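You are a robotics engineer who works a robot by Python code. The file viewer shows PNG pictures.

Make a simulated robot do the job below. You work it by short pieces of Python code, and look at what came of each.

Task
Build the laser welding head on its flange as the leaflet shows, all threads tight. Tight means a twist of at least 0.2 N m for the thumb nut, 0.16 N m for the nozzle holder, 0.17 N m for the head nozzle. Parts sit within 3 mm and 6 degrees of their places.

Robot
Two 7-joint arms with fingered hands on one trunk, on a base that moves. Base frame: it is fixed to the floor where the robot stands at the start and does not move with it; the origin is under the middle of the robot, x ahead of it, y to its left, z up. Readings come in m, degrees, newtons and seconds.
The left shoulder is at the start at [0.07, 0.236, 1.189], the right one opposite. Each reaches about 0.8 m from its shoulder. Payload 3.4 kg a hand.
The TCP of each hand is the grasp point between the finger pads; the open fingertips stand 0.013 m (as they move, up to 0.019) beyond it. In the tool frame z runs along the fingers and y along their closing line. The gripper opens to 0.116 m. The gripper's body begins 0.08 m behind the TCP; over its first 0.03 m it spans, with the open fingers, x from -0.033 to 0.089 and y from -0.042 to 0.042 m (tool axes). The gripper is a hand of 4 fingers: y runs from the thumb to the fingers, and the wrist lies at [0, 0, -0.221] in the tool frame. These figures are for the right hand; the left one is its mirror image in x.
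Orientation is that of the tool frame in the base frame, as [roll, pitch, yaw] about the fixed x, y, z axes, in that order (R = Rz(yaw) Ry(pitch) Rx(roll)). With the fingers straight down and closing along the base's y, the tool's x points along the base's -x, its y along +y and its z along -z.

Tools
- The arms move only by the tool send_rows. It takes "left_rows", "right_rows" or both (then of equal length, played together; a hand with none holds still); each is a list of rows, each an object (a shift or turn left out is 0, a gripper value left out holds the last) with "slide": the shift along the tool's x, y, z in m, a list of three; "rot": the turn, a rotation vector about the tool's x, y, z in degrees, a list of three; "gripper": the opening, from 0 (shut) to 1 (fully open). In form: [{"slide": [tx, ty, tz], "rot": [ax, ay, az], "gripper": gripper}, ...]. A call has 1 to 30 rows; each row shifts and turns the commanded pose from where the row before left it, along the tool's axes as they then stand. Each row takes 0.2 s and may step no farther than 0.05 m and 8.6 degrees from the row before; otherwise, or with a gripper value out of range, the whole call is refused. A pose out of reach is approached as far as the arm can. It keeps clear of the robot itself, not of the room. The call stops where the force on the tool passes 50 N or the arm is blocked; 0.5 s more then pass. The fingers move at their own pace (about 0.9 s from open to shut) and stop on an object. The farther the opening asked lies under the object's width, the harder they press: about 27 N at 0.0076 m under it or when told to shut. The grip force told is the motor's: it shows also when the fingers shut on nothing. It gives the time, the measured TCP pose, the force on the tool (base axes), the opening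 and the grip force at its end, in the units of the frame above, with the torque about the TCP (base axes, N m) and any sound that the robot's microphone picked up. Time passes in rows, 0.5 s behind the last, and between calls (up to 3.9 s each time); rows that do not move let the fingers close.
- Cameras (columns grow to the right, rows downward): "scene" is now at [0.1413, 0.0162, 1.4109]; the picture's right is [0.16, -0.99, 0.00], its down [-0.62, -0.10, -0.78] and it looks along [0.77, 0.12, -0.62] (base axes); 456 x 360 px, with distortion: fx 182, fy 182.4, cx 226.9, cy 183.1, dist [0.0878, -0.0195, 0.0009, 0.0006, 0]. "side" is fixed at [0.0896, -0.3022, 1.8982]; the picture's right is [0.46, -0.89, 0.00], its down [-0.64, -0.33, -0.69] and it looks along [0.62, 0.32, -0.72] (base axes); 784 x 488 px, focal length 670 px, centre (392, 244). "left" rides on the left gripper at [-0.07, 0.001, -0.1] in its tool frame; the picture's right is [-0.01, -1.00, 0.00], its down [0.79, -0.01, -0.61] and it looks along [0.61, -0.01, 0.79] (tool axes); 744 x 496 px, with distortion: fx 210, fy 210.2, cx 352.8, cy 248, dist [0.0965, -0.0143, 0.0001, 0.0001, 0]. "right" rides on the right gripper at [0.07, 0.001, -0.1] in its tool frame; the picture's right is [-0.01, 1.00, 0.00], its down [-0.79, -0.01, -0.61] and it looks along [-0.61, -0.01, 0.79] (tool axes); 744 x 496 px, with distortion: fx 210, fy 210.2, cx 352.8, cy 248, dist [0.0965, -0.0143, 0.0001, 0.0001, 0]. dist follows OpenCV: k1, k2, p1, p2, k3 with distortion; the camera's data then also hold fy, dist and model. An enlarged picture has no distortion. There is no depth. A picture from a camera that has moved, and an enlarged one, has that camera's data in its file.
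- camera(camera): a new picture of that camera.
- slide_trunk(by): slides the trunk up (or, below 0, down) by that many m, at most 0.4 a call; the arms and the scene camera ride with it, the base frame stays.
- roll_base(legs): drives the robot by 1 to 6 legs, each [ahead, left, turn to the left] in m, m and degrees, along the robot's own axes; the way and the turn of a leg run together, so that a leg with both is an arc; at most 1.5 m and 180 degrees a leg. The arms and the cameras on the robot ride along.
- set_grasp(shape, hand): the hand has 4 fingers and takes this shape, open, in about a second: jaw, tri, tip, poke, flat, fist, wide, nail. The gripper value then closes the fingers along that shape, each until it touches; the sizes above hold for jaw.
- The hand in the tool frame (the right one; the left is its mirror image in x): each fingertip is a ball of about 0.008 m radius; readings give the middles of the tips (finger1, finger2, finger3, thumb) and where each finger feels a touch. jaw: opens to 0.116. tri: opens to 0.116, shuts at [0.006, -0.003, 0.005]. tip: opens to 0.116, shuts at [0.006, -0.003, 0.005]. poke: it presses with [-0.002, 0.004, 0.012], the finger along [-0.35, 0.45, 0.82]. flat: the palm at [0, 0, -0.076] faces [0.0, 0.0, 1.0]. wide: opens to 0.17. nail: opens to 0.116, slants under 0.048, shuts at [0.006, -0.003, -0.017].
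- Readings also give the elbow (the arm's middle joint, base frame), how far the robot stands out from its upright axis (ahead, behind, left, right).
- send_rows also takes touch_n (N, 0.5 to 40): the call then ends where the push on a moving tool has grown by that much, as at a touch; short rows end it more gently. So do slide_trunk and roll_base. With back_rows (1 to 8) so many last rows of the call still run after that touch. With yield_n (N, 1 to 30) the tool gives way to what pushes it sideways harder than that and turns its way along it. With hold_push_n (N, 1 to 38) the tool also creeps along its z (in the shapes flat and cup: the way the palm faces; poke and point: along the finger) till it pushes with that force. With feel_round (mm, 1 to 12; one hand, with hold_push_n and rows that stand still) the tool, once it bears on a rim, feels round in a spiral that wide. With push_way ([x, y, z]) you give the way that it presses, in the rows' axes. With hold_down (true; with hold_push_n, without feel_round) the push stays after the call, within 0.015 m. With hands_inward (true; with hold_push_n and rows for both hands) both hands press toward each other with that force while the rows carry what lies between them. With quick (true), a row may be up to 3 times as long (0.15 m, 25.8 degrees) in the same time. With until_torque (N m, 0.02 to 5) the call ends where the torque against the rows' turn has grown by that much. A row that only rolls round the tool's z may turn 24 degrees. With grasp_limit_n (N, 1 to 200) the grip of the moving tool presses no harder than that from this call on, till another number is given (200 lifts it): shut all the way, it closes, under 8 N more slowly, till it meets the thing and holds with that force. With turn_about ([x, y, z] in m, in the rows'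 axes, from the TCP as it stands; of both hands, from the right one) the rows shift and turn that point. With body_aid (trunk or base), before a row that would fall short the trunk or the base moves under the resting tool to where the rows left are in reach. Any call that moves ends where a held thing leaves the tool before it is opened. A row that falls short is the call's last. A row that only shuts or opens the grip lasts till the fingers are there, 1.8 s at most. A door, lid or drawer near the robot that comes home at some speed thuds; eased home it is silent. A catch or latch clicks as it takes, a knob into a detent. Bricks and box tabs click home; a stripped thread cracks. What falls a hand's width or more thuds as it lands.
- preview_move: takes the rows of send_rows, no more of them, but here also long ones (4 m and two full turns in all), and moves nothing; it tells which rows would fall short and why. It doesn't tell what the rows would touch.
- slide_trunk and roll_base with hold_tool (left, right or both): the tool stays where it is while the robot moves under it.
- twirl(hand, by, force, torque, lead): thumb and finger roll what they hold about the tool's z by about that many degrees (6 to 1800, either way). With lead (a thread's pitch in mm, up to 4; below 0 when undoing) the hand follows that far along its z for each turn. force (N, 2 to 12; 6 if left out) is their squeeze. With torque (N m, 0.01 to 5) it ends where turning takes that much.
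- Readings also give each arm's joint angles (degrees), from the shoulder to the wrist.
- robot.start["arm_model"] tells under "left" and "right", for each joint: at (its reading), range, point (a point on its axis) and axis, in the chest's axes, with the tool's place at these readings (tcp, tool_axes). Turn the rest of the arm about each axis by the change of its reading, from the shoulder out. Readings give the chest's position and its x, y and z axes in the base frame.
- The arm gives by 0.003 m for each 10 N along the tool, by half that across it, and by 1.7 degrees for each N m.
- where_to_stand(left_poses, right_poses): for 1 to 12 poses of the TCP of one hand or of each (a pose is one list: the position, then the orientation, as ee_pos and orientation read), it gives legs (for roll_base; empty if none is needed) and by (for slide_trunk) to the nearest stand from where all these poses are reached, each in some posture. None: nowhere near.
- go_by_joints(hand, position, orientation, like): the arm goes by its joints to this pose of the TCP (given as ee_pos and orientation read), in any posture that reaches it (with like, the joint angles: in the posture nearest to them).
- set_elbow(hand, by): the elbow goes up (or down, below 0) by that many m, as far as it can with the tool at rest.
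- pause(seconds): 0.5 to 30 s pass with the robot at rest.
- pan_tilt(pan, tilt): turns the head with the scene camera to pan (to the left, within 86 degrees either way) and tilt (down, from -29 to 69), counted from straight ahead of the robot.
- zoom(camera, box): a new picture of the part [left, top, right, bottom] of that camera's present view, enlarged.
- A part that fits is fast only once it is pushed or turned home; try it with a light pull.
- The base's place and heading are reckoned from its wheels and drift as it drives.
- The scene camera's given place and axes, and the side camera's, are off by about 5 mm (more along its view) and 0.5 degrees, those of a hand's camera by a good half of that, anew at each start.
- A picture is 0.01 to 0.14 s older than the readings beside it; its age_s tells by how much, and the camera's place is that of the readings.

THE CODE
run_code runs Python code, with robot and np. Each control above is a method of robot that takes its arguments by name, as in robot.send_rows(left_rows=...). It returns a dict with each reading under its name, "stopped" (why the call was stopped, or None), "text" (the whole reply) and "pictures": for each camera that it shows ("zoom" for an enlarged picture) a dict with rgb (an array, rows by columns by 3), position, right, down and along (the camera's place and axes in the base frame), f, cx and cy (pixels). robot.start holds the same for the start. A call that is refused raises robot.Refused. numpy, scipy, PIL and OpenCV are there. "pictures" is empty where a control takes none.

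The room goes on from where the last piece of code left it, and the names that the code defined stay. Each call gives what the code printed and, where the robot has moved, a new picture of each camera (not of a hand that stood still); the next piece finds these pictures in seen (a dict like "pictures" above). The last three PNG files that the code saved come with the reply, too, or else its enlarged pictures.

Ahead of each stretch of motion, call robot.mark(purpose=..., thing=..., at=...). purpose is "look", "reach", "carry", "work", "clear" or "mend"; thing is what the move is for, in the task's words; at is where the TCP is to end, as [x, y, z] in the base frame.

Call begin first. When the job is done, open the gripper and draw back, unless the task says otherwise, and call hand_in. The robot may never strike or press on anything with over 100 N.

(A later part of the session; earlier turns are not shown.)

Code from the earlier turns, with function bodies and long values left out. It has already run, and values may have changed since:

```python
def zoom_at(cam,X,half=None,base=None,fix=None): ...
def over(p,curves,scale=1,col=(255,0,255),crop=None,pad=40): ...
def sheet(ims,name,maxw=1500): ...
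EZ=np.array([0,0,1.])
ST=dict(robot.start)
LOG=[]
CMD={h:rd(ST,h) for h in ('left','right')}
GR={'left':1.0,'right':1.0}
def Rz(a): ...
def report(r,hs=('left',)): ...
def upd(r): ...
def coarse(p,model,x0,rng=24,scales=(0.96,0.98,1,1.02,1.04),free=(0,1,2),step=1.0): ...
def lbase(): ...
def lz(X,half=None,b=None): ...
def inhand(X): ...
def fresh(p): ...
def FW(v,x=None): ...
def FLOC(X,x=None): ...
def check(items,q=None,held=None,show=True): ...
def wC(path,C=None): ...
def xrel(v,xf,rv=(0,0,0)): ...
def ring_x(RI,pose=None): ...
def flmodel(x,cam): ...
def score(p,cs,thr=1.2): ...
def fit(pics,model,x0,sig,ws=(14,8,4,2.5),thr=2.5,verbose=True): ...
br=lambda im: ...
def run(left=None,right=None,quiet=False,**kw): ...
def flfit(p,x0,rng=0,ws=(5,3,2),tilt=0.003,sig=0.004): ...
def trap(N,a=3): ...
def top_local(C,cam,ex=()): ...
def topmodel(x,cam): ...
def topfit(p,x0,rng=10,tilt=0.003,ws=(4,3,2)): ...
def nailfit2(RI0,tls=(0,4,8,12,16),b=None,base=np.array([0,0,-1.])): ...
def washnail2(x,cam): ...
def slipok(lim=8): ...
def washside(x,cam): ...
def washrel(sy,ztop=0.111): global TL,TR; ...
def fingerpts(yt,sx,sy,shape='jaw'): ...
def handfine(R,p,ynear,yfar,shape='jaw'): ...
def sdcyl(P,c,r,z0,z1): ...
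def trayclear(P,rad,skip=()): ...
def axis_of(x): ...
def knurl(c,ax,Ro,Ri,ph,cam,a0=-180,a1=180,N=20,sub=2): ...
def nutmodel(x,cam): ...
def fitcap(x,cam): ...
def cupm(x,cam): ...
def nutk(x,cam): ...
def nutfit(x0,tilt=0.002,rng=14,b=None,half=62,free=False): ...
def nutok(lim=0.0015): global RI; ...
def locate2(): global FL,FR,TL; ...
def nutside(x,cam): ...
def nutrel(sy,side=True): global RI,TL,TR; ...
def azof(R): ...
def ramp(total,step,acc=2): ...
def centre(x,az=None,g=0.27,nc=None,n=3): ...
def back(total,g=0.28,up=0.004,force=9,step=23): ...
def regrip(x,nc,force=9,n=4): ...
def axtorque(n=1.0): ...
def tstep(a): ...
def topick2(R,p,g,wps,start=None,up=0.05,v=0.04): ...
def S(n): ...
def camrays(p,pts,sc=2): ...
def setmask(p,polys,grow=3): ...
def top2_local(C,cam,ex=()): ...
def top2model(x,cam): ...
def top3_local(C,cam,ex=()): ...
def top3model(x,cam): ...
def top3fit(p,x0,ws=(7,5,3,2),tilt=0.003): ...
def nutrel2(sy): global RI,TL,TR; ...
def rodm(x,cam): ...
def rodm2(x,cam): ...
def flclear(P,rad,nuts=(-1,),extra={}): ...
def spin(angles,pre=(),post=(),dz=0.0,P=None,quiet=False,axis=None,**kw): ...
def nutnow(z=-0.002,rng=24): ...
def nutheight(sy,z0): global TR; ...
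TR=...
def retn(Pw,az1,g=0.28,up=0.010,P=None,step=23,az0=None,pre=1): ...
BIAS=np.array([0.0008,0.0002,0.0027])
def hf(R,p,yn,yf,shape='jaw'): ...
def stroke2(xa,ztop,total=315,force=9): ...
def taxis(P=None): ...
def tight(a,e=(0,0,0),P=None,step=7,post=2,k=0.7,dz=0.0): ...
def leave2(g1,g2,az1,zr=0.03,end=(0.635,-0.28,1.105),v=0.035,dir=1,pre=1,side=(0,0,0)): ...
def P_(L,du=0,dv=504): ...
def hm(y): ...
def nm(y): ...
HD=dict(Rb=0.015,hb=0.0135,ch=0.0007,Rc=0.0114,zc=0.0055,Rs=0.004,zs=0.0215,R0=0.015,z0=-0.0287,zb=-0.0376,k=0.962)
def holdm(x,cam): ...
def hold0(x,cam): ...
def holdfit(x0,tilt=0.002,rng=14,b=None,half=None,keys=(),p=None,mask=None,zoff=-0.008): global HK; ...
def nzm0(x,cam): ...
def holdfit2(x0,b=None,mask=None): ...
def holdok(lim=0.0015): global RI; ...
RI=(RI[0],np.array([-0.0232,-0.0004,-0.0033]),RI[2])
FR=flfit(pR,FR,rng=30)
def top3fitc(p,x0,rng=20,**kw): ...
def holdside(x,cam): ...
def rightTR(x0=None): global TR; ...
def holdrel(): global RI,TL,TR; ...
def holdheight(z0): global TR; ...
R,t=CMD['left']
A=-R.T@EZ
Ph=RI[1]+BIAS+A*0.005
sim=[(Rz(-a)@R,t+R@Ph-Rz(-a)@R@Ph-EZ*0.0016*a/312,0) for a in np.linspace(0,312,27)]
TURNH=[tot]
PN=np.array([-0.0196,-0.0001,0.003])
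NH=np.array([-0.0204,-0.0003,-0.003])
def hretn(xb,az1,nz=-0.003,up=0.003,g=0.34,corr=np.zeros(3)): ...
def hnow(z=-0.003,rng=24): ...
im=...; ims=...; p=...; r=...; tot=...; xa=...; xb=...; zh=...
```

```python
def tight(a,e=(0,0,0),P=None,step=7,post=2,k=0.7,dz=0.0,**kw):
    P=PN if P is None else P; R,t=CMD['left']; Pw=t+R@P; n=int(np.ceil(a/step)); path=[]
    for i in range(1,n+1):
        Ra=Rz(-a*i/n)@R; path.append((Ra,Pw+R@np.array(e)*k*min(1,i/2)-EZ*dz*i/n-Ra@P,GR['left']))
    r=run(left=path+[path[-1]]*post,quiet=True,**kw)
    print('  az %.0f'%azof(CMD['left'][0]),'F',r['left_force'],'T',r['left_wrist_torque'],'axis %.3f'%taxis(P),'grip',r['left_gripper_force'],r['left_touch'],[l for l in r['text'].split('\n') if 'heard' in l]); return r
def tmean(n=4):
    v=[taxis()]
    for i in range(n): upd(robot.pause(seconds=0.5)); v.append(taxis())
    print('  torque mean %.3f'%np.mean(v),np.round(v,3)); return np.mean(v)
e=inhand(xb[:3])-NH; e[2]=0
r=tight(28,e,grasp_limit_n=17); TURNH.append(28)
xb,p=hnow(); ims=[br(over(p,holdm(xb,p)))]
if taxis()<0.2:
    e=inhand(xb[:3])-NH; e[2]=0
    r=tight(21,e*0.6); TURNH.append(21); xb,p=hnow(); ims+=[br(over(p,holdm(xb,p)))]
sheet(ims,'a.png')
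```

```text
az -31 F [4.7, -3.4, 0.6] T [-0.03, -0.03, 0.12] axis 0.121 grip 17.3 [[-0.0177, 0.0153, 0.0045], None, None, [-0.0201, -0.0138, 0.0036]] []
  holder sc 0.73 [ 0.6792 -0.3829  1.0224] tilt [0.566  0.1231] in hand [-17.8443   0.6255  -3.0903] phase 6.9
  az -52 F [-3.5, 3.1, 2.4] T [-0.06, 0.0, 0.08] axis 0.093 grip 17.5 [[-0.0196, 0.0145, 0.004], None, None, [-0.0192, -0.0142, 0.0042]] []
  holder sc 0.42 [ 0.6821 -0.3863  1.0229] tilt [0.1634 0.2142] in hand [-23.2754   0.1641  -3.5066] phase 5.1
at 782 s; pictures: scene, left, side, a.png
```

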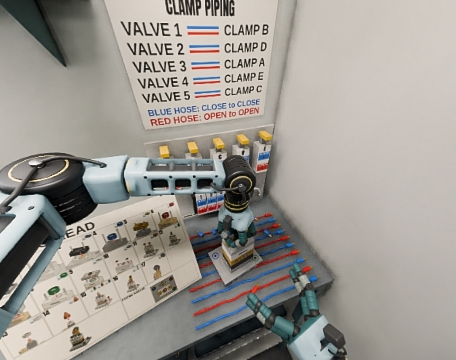

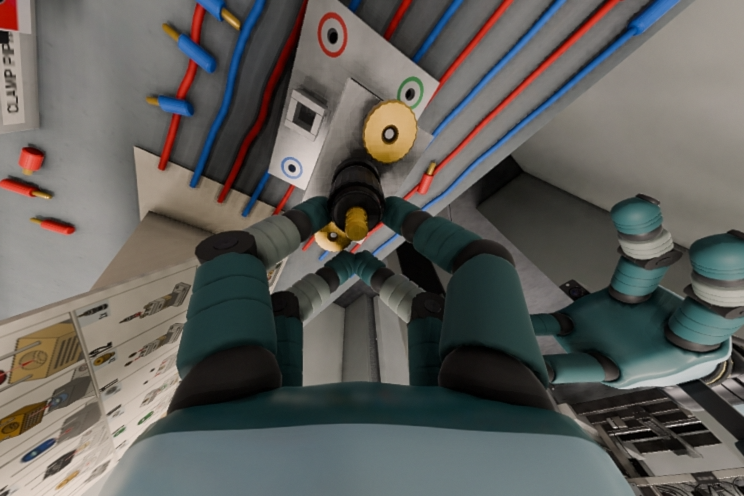

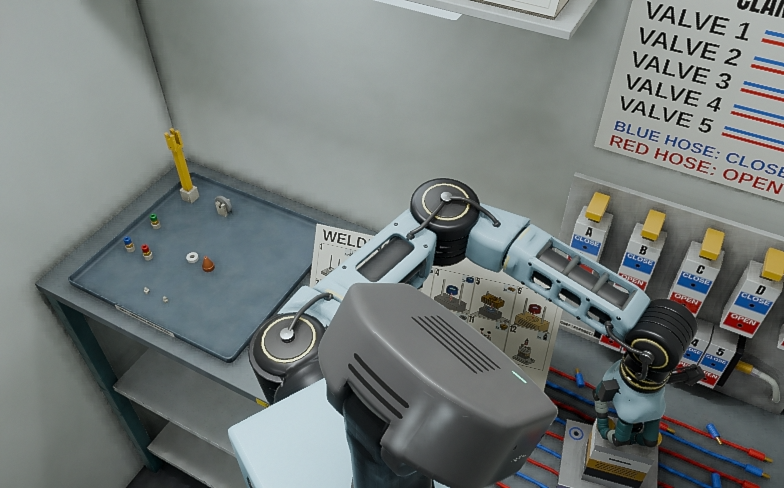

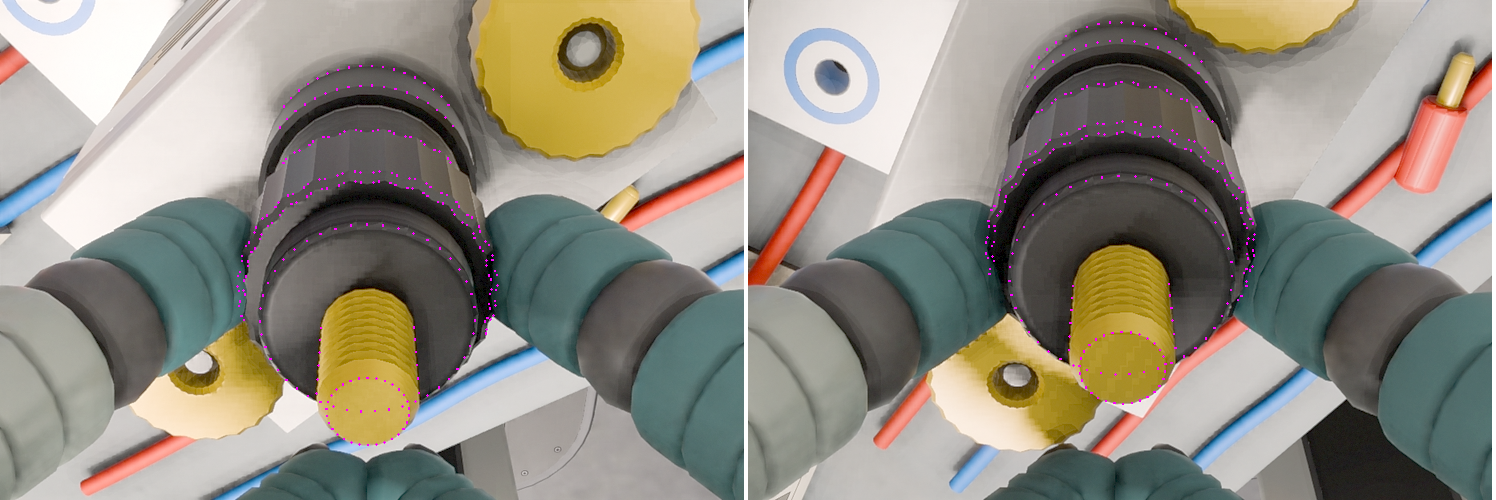

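```python
r=tight(40,(-0.0006,0,0)); TURNH.append(40)
xb,p=hnow(); ims=[br(over(p,holdm(xb,p)))]
ta=tmean(2); zh,im=holdheight(0.1322); ims.append(im)
sheet(ims,'a.png')
```

```text
az -92 F [-0.6, 12.4, 0.1] T [0.06, 0.03, 0.25] axis 0.271 grip 16.9 [[-0.0206, 0.0138, 0.0038], None, None, [-0.02, -0.0142, 0.0033]] []
  holder sc 0.33 [ 0.6797 -0.3848  1.0208] tilt [ 0.0103 -0.2128] in hand [-20.4845  -0.1844  -1.4105] phase 11.6
  torque mean 0.280 [0.271 0.276 0.292]
  fit: inl 73/107 med 0.32 px
R: band top [  0.3955   2.0885 132.2709] bottom 94.19 tilt -0.20
at 785 s; pictures: scene, left, side, a.png
```

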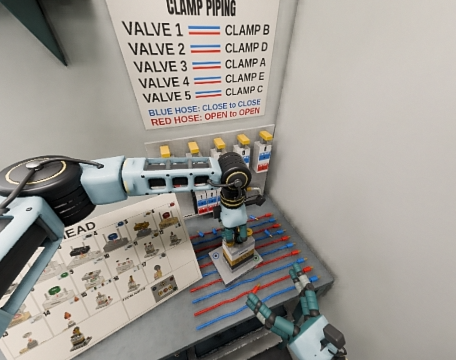

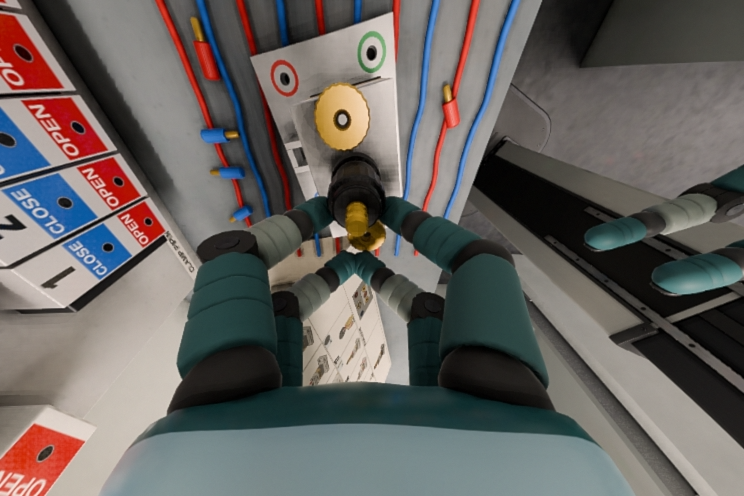

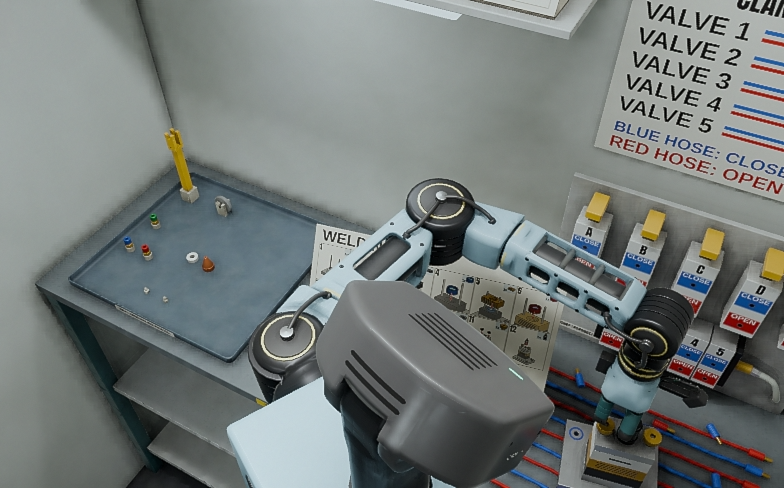

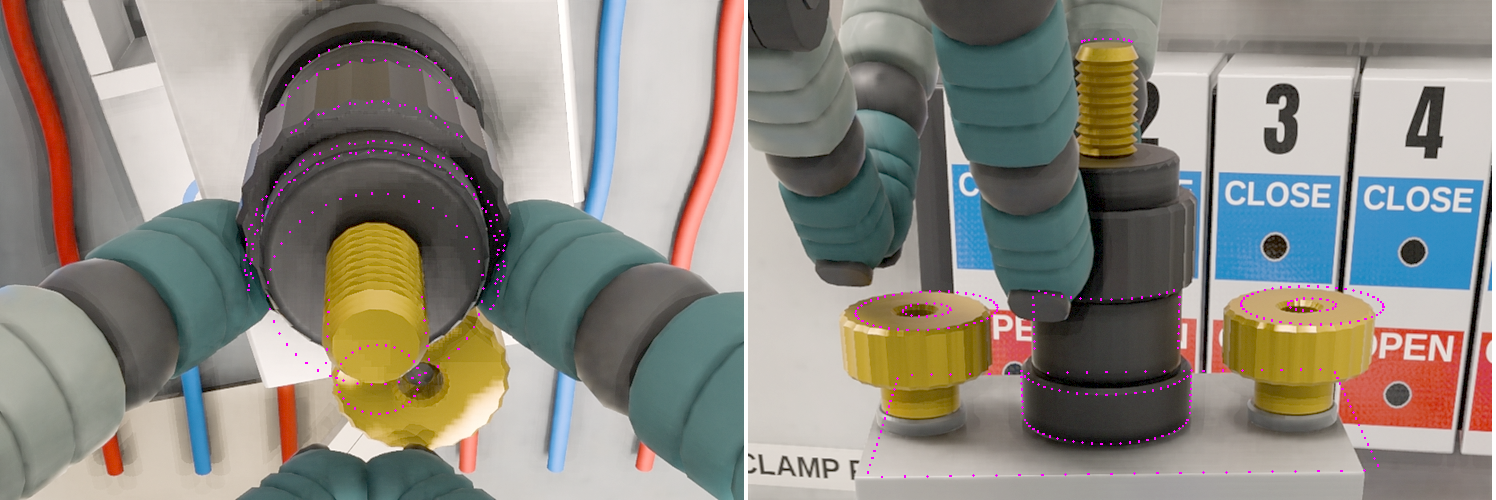

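```python
robot.mark(purpose='mend',thing='nozzle holder',at=[float(a) for a in CMD['left'][1]])
R,t=CMD['left']
r=run(left=[(R,t,0.34),(R,t+R@np.array([-0.0015,0,0]),0.34)])
def hnow2(z=-0.003,xs=(-0.0174,-0.0204,-0.0234)):
    b=lbase(); R,t=CMD['left']; p=lz(t+R@np.array([-0.0204,0,z+0.008]),half=80,b=b); best=None
    for x_ in xs:
        x=np.r_[t+R@np.array([x_,0,z]),0.015,0,0,0,0,0,0]; x=coarse(p,hold0,x,rng=14,scales=(0.98,0.99,1,1.01,1.02)); x=fit([p],hold0,x,[.004,.004,.004,0,0,0,0,0.003,0.003,0],ws=(4,3),verbose=False,thr=1.2); sc=score(p,hold0(x,p),thr=0.8)
        if best is None or sc>best[0]: best=(sc,x)
    return holdfit(best[1],tilt=0.003,rng=0,p=p)
xa,p=hnow2(); ims=[br(over(p,holdm(xa,p)))]
pR=zoom_at('right',FW([0,0,0.047],FR),half=90); FR2=flfit(pR,FR,rng=20); ims.append(over(pR,flmodel(FR2,pR)))
sheet(ims,'a.png')
```

```text
t 787.1 stopped None
  left [ 0.6793 -0.3655  1.0205] err [-1.4  0.3  1.1] [ 0.29 -0.31  0.1 ] F [-0.6, 0.5, 0.5] T [0.01, -0.05, -0.04] gap 0.0395 0.0 
   q [94.2, 23.9, -96.7, 92.7, -86.7, 85.2, -84.2] elb [0.6887, -0.0622, 1.2681] chest z 1.2532
  > left joints allow a turn about the tool's z of: [80.0, -260.0]
  holder sc 0.77 [ 0.6807 -0.3853  1.0221] tilt [0.4729 0.0776] in hand [-19.4356   0.8092  -2.7734] phase 7.1
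  flange [ 680.4228 -380.6103  890.6507] [11.2203  0.0459 -0.2598] top [ 0.3296 -0.0842] sc 0.71
at 787 s; pictures: scene, left, side, a.png
```

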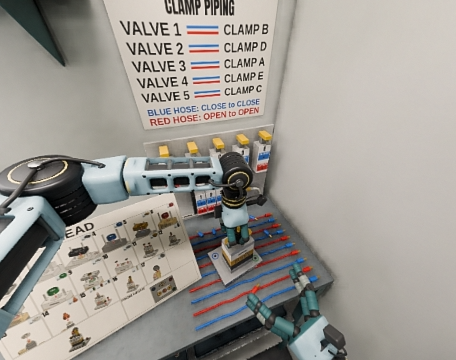

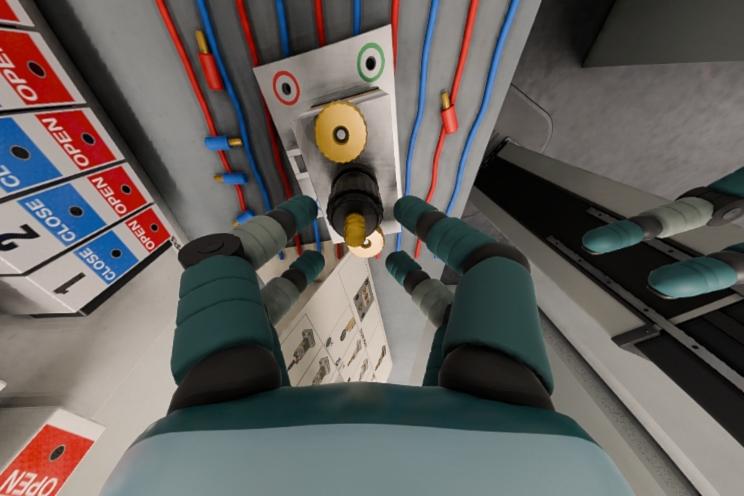

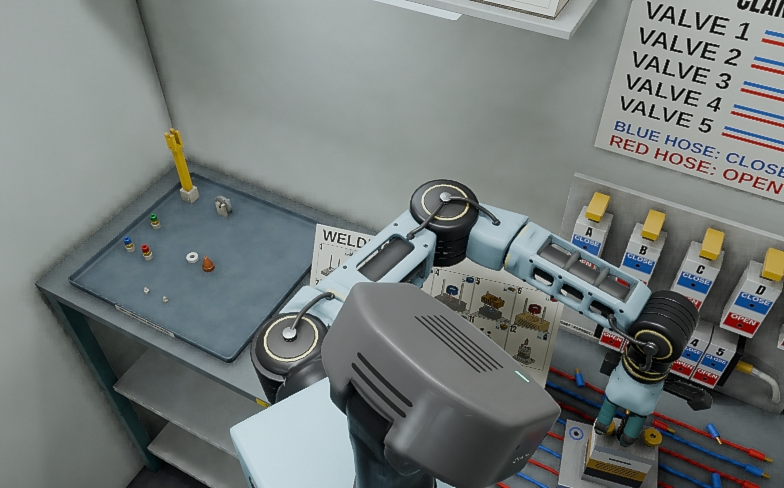

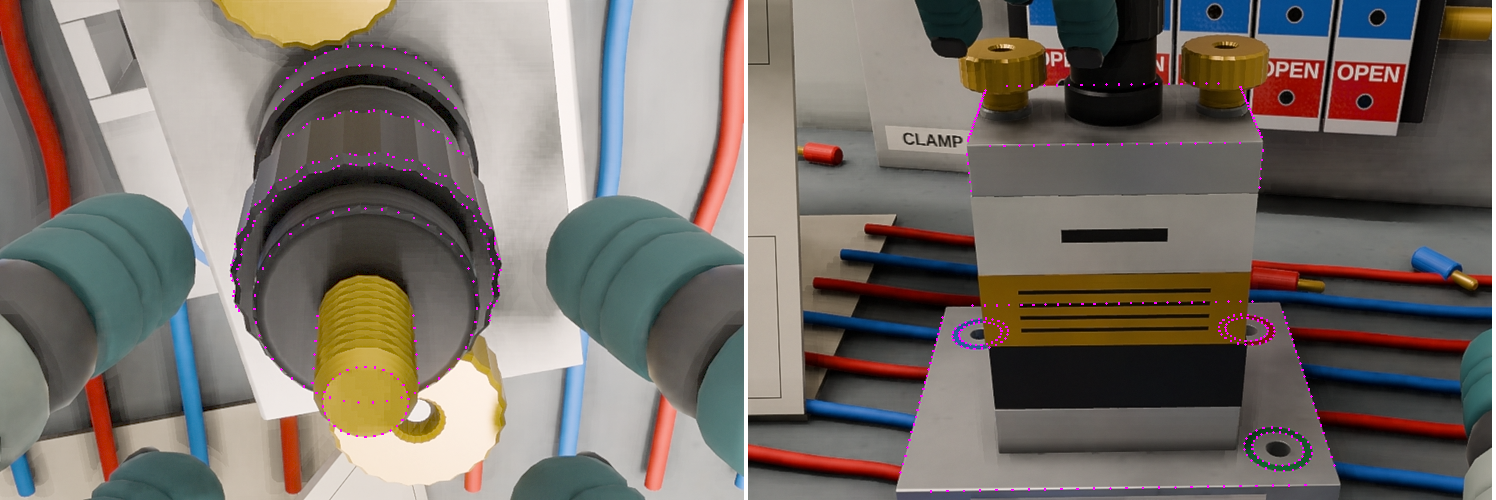

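```python
robot.mark(purpose='work',thing='nozzle holder',at=[float(a) for a in CMD['left'][1]])
R,t=CMD['left']; e=(inhand(xa[:3])-NH)*np.array([0.4,0.5,0]); 
r=run(left=[(R,t+R@e,0.0)]*6,grasp_limit_n=13); 
x1,p=hnow2(); ims=[br(over(p,holdm(x1,p)))]
r=tight(12,step=6,post=0); TURNH.append(12); ta=tmean(2)
x2,p=hnow2(); ims.append(br(over(p,holdm(x2,p)))); print('holder turned',(np.degrees(x1[9]-x2[9])+1)%15-1)
sheet(ims,'a.png')
```

```text
t 789.6 stopped None
  left [ 0.6786 -0.366   1.0198] err [-2.7 -0.6  0.4] [ 0.28 -0.51  0.1 ] F [-2.4, -0.4, 0.2] T [-0.01, 0.0, -0.06] gap 0.0173 13.2 
   q [94.2, 23.9, -96.8, 92.6, -86.8, 85.1, -84.5] elb [0.6887, -0.0622, 1.2681] chest z 1.2532
  > left joints allow a turn about the tool's z of: [80.0, -260.0]
  holder sc 0.73 [ 0.6808 -0.3848  1.0228] tilt [0.605 0.125] in hand [-19.3914   0.323   -3.4444] phase 7.6
  az -104 F [-1.3, 1.1, 0.0] T [0.04, -0.02, 0.18] axis 0.199 grip 12.9 [[-0.018, 0.0151, 0.0041], None, None, [-0.0184, -0.0145, 0.0039]] []
  torque mean 0.192 [0.199 0.205 0.174]
  holder sc 0.75 [ 0.6808 -0.3842  1.0225] tilt [ 0.4478 -0.11  ] in hand [-18.7441   0.148   -3.1732] phase 6.8
holder turned 0.8468067860531938
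at 792 s; pictures: scene, left, side, a.png
```

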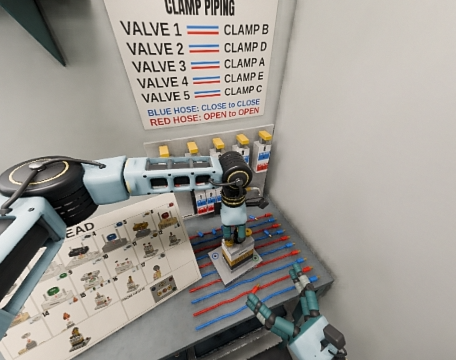

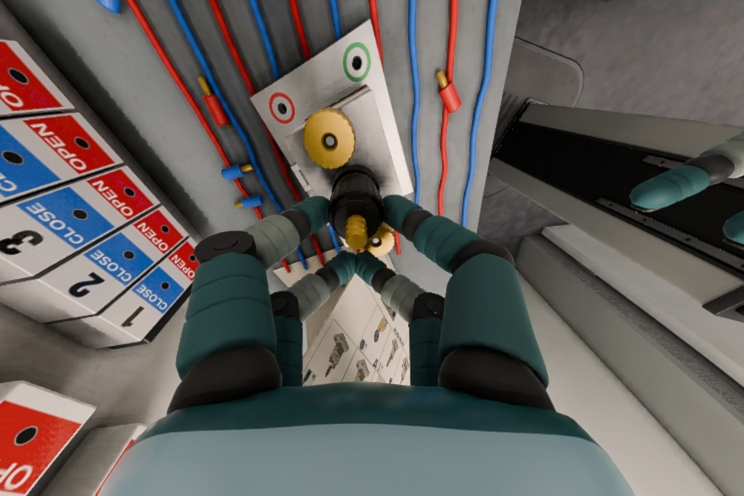

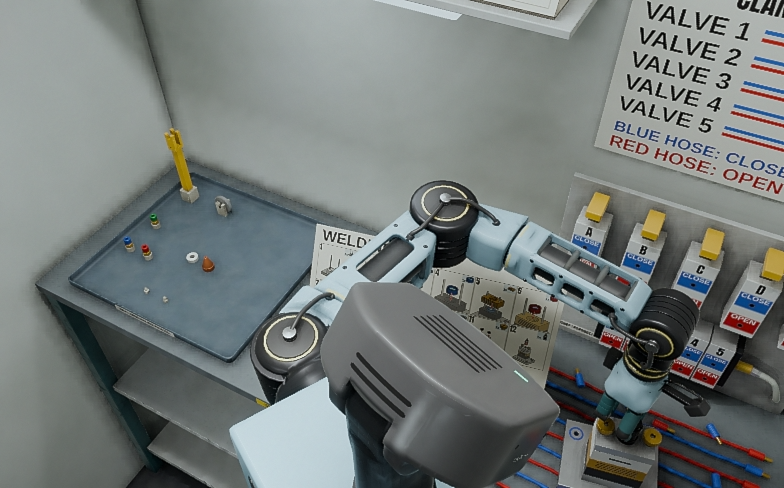

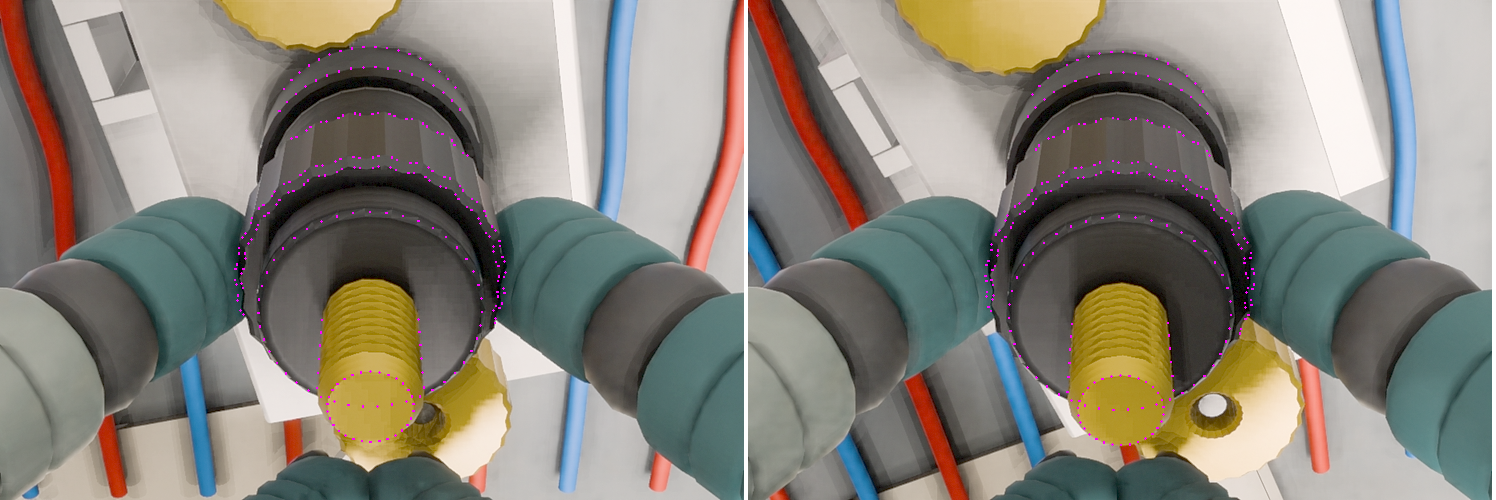

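```python
r=tight(10,step=5,post=0); TURNH.append(10); ta=tmean(2)
x3,p=hnow2(); print('holder turned',(np.degrees(x2[9]-x3[9])+1)%15-1)
br(over(p,holdm(x3,p))).save('a.png')
```

```text
az -114 F [-2.3, -2.5, -0.5] T [-0.03, -0.03, 0.1] axis 0.134 grip 12.8 [[-0.0171, 0.0153, 0.0046], None, None, [-0.018, -0.0135, 0.0045]] []
  torque mean 0.134 [0.134 0.134 0.133]
  holder sc 0.75 [ 0.6818 -0.3823  1.0225] tilt [ 0.361  -0.0725] in hand [-16.5354   0.1054  -3.1591] phase 7.0
holder turned -0.23044512439547082
at 794 s; pictures: scene, left, side, a.png
```

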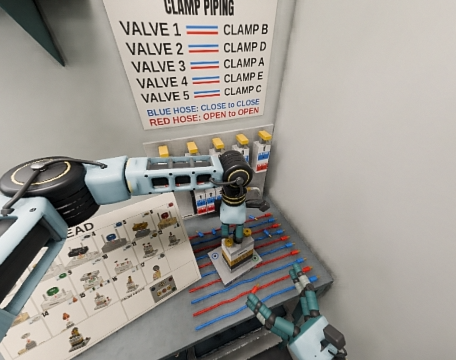

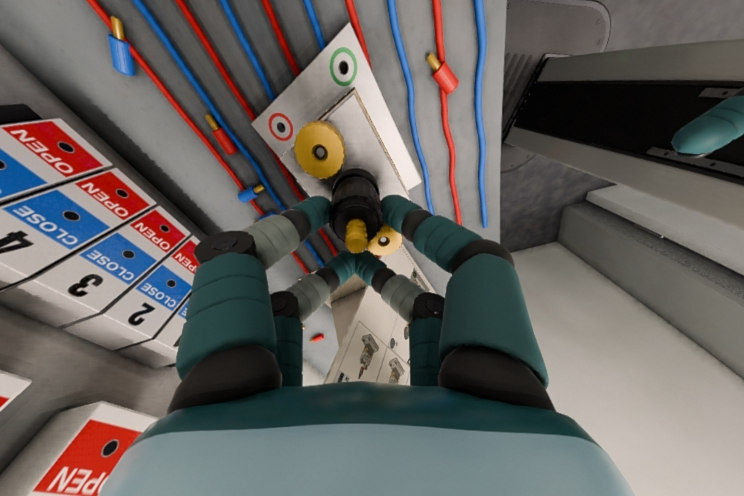

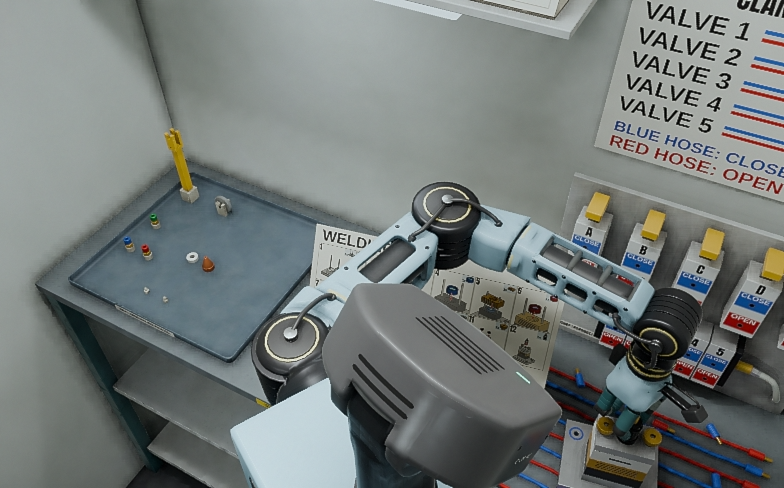

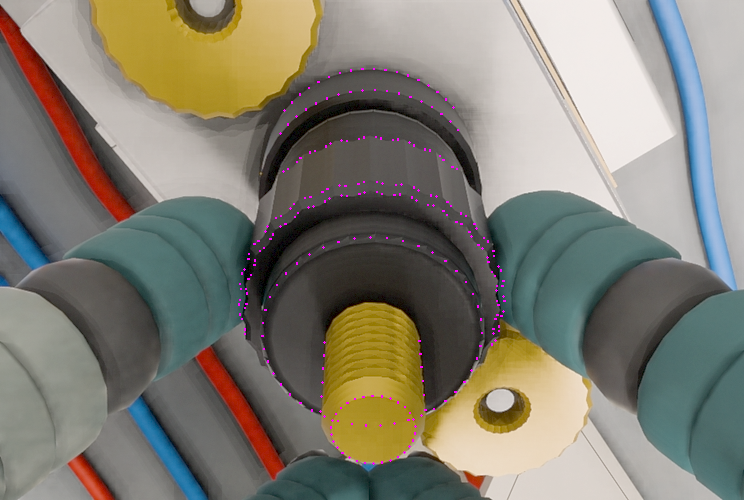

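```python
R,t=CMD['left']
r=run(left=[(R,t,0.33),(Rz(8)@R,t+R@PN-Rz(8)@R@PN+R@np.array([0.0008,0,0]),0.33),(Rz(16)@R,t+R@PN-Rz(16)@R@PN+R@np.array([0.0015,0,0]),0.33)])
x1,p=hnow2(); ims=[br(over(p,holdm(x1,p)))]
sheet(ims,'a.png')
```

```text
t 796.0 stopped None
  left [ 0.6824 -0.3646  1.0194] err [-1.5 -0.3  0. ] [ 0.3  -0.04  0.1 ] F [0.8, 0.1, 0.1] T [0.02, -0.01, 0.03] gap 0.0389 0.1 
   q [93.6, 24.2, -96.1, 92.1, -87.0, 85.5, -91.2] elb [0.692, -0.0619, 1.2688] chest z 1.2528
  > left joints allow a turn about the tool's z of: [80.0, -260.0]
  holder sc 0.81 [ 0.6804 -0.3846  1.0226] tilt [0.2595 0.1025] in hand [-20.5829  -0.5831  -3.1957] phase 7.5
at 796 s; pictures: scene, left, side, a.png
```

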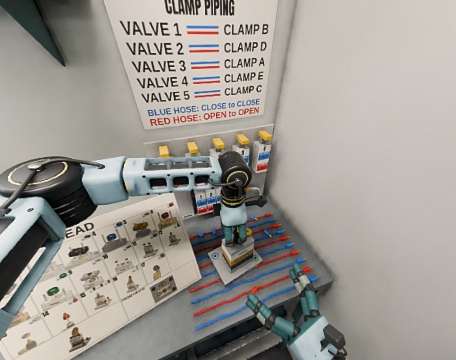

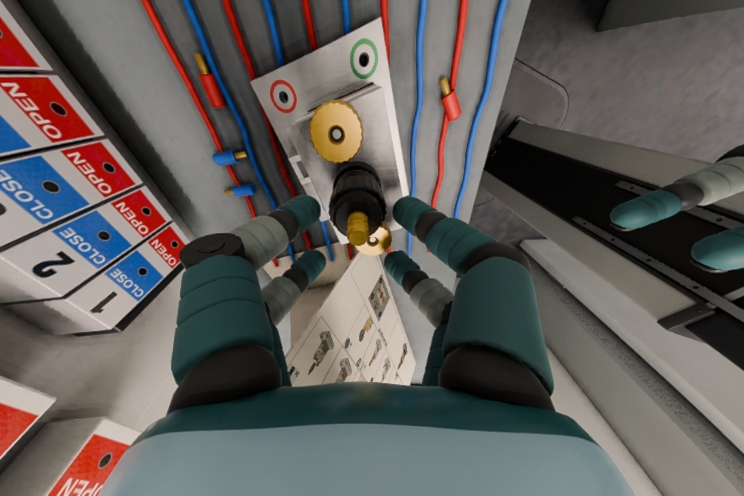

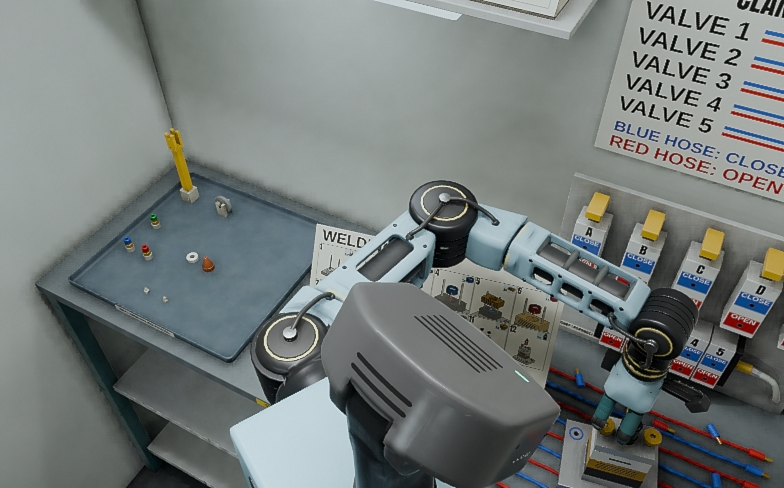

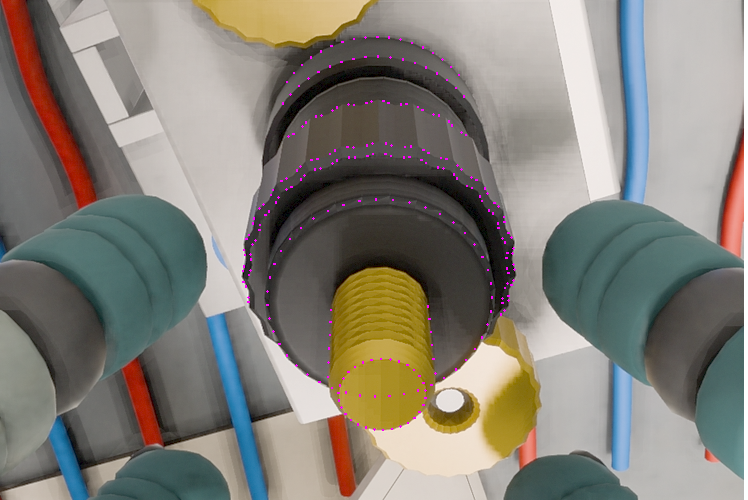

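```python
R,t=CMD['left']
r=run(left=[(R,t,0.0)]*6,grasp_limit_n=20,quiet=True); print(r['left_gripper_force'],r['left_force'])
r=tight(12,step=6,post=0); TURNH.append(12); ta=tmean(1)
x2,p=hnow2(); ims=[br(over(p,holdm(x2,p)))]; print('holder turned',(np.degrees(x1[9]-x2[9])+1.5)%15-1.5)
if ta<0.24 and np.linalg.norm(ST['left_force'])<7:
    r=tight(12,step=6,post=0); TURNH.append(12); ta=tmean(1)
    x3,p=hnow2(); ims.append(br(over(p,holdm(x3,p)))); print('holder turned',(np.degrees(x2[9]-x3[9])+1.5)%15-1.5)
sheet(ims,'a.png')
```

```text
19.6 [-2.1, 0.2, 0.1]
  az -110 F [1.6, 6.0, -0.6] T [0.09, -0.01, 0.09] axis 0.098 grip 19.8 [[-0.0202, 0.0133, 0.004], None, None, [-0.0198, -0.0142, 0.0037]] []
  torque mean 0.096 [0.098 0.093]
  holder sc 0.78 [ 0.6798 -0.3867  1.0227] tilt [ 0.3779 -0.007 ] in hand [-22.9216  -0.1548  -3.3914] phase 7.2
holder turned 0.36935813838952547
  az -122 F [2.4, 7.2, -0.6] T [0.08, -0.04, 0.29] axis 0.333 grip 20.0 [[-0.021, 0.0141, 0.004], None, None, [-0.0199, -0.0144, 0.0044]] []
  torque mean 0.319 [0.333 0.305]
  holder sc 0.77 [ 0.678  -0.3882  1.0223] tilt [ 0.1131 -0.1139] in hand [-24.9982  -0.1885  -2.992 ] phase 6.9
holder turned 0.23839264192360843
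at 802 s; pictures: scene, left, side, a.png
```

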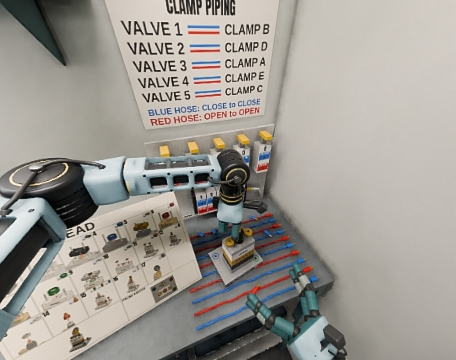

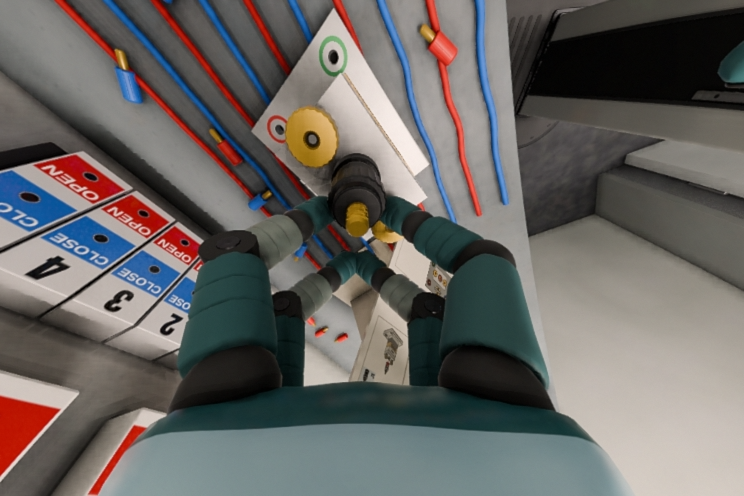

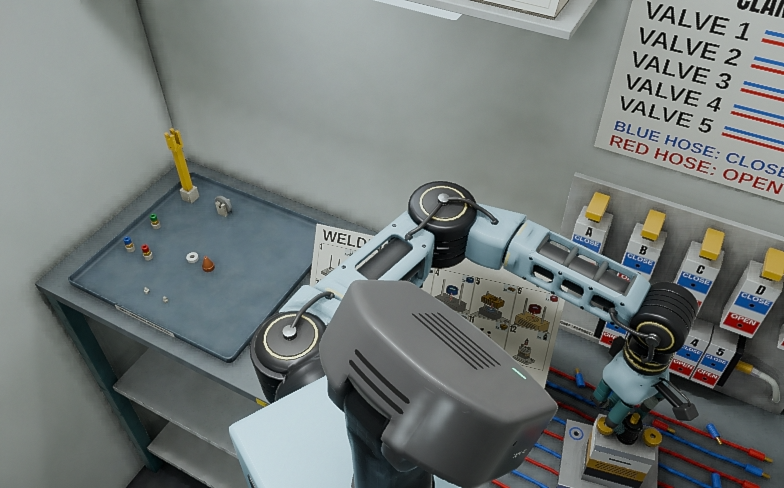

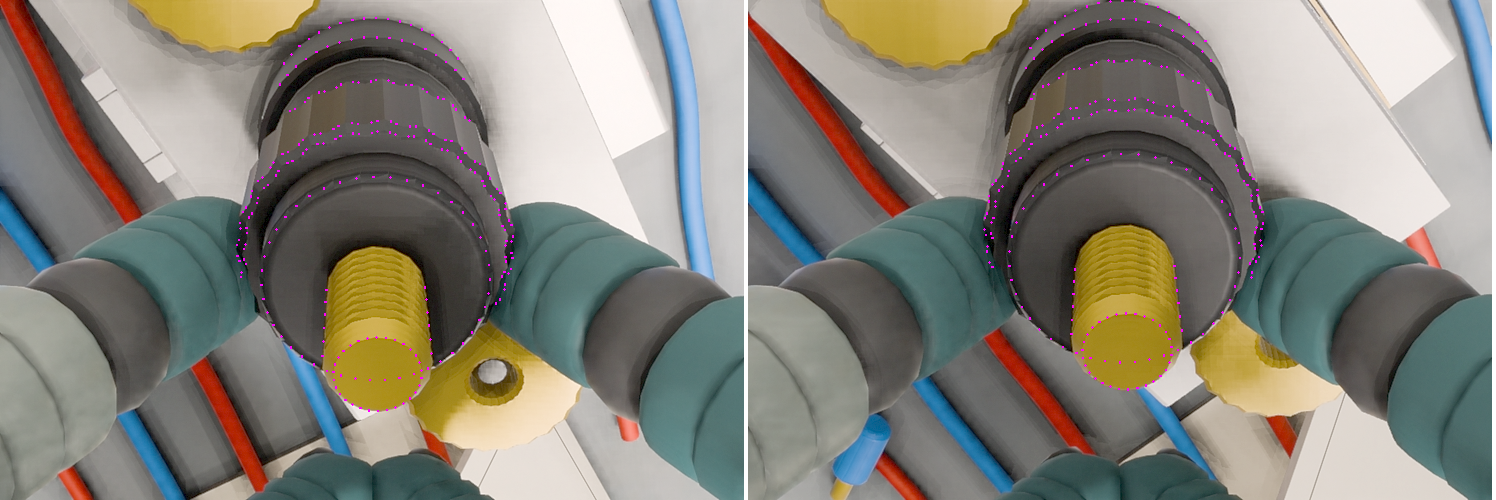

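```python
print([(l['time'],ln) for l in LOG for ln in l['text'].split('\n') if 'heard' in ln or 'crack' in ln][-6:])
S('src')
import linecache
ks=[k for k in linecache.cache if 'code' in k]; print(ks[:3],ks[-3:],len(ks))
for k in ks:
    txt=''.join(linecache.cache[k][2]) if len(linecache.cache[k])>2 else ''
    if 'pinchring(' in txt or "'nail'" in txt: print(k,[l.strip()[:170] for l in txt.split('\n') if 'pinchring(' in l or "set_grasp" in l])
```

```text
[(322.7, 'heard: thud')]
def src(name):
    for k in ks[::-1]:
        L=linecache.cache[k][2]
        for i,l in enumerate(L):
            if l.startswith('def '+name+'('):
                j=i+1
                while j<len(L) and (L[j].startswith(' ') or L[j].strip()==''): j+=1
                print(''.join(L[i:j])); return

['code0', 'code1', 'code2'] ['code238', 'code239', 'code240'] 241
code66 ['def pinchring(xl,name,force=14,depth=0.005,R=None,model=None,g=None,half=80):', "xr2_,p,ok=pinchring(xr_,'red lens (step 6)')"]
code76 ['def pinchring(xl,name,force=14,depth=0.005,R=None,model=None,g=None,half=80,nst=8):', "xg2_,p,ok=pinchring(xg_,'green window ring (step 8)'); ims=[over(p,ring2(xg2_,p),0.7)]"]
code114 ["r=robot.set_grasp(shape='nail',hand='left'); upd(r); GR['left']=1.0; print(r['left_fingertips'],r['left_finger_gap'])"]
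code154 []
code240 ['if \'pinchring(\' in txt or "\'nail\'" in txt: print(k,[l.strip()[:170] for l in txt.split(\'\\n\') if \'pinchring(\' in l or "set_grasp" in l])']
at 802 s; pictures: none, as the robot has not moved
```

```python
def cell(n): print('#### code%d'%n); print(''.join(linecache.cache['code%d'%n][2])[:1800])
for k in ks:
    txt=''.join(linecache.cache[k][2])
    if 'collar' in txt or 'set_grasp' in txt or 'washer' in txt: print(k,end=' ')
print()
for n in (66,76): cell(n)
S('ringfit'); S('ring2'); S('ringmodel')
print([(l['time'],l['left_shape'],l['left_fingertips'],l['left_finger_gap'],l.get('left_touch')) for l in LOG if l.get('left_shape')=='nail'][:12])
```

```text
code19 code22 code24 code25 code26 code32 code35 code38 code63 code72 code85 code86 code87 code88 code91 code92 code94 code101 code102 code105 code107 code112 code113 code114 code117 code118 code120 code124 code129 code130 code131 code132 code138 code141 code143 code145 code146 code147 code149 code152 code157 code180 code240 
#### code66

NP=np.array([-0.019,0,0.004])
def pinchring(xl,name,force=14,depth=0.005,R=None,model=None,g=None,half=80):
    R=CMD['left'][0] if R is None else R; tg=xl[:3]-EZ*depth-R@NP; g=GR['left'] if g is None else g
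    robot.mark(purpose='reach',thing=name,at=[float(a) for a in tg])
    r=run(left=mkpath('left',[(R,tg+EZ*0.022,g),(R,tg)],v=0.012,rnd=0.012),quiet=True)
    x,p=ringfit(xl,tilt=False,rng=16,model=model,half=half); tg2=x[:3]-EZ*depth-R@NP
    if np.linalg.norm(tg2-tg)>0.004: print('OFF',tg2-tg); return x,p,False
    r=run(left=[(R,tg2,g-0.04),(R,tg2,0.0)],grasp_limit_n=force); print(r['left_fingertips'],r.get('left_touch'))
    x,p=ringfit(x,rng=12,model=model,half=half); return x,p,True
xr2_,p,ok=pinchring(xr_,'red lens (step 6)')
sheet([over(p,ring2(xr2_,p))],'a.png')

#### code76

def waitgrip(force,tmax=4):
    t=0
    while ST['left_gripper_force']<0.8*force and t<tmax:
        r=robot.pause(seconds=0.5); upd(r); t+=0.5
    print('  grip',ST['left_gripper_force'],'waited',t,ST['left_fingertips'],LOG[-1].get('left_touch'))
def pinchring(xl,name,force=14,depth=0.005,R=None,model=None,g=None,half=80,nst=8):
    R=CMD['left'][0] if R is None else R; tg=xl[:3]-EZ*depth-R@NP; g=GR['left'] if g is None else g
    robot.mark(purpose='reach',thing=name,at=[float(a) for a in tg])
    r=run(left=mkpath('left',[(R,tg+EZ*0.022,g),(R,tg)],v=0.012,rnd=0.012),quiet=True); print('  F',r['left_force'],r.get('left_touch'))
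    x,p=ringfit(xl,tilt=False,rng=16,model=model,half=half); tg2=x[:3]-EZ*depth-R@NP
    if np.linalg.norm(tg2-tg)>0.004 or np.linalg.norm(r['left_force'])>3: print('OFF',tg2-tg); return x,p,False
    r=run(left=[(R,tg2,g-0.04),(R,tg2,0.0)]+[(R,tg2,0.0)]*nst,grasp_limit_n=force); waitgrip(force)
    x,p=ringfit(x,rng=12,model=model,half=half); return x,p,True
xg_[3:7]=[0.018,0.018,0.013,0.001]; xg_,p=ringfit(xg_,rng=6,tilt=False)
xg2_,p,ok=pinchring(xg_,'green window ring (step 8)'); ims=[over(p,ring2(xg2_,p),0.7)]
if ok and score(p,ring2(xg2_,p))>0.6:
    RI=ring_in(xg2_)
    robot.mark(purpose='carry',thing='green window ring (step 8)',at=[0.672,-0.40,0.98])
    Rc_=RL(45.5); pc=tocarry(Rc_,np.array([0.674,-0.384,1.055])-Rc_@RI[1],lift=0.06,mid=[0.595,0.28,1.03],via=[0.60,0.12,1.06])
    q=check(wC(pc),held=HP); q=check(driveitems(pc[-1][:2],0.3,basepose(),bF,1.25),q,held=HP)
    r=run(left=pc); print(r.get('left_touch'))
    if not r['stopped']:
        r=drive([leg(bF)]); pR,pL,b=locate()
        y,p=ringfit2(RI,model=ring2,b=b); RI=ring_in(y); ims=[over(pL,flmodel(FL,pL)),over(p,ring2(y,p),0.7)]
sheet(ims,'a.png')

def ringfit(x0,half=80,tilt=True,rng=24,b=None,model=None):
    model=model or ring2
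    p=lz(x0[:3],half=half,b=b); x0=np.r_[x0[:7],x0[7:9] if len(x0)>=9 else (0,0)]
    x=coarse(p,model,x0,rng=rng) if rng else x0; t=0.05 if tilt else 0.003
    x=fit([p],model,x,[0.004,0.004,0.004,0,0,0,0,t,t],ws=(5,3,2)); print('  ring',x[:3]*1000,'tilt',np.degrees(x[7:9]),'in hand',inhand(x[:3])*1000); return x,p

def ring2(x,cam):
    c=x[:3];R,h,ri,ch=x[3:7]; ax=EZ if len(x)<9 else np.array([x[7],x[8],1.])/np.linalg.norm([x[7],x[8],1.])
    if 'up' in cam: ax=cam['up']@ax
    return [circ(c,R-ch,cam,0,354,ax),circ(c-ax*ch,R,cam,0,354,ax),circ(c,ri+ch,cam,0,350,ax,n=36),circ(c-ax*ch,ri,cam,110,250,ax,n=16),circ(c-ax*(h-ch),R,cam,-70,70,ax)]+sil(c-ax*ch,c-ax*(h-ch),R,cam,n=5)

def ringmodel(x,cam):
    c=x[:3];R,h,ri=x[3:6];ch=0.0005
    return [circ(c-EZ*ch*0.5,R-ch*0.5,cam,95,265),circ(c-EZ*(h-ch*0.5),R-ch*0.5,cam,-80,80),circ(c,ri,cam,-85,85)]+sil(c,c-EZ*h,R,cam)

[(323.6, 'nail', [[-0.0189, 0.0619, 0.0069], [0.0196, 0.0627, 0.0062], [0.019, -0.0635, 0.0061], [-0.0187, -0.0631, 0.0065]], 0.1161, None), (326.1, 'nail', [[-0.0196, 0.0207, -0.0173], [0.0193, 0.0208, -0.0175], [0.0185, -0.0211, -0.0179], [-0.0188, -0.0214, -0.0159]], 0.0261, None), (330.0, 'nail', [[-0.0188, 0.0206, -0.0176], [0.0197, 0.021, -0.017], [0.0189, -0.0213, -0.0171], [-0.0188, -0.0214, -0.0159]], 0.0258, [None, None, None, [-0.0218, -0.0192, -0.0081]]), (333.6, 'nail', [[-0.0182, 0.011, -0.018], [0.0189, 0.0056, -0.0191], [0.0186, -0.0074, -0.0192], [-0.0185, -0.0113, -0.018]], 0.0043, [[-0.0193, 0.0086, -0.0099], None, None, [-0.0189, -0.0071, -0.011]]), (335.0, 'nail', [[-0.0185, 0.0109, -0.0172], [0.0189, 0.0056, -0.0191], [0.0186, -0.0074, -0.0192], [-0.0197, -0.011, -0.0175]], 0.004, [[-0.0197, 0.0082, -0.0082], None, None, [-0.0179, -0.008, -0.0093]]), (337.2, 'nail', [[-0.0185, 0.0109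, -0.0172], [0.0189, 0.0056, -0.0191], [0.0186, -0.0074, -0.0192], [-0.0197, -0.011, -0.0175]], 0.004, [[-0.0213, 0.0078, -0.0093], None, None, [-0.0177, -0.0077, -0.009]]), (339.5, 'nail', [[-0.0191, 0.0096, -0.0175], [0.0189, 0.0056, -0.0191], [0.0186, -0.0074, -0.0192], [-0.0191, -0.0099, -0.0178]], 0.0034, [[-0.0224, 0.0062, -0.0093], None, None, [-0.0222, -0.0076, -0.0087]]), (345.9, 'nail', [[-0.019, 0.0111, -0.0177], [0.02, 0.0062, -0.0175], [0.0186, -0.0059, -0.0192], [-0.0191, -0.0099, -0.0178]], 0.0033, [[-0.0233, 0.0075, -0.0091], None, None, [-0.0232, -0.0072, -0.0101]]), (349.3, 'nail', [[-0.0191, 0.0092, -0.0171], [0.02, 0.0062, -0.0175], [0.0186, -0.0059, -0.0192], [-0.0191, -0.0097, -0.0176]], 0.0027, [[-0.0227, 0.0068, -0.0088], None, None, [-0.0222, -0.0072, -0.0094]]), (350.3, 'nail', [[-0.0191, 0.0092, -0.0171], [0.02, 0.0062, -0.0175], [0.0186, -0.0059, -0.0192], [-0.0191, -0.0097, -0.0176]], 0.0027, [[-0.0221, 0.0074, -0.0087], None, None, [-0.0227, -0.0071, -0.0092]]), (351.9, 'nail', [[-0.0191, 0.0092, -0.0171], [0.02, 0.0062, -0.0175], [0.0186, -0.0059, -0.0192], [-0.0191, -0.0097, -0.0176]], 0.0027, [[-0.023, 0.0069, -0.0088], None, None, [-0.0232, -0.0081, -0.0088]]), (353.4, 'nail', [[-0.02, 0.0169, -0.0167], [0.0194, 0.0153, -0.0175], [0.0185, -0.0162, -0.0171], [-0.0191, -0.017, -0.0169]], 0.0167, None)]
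at 802 s; pictures: none, as the robot has not moved
```

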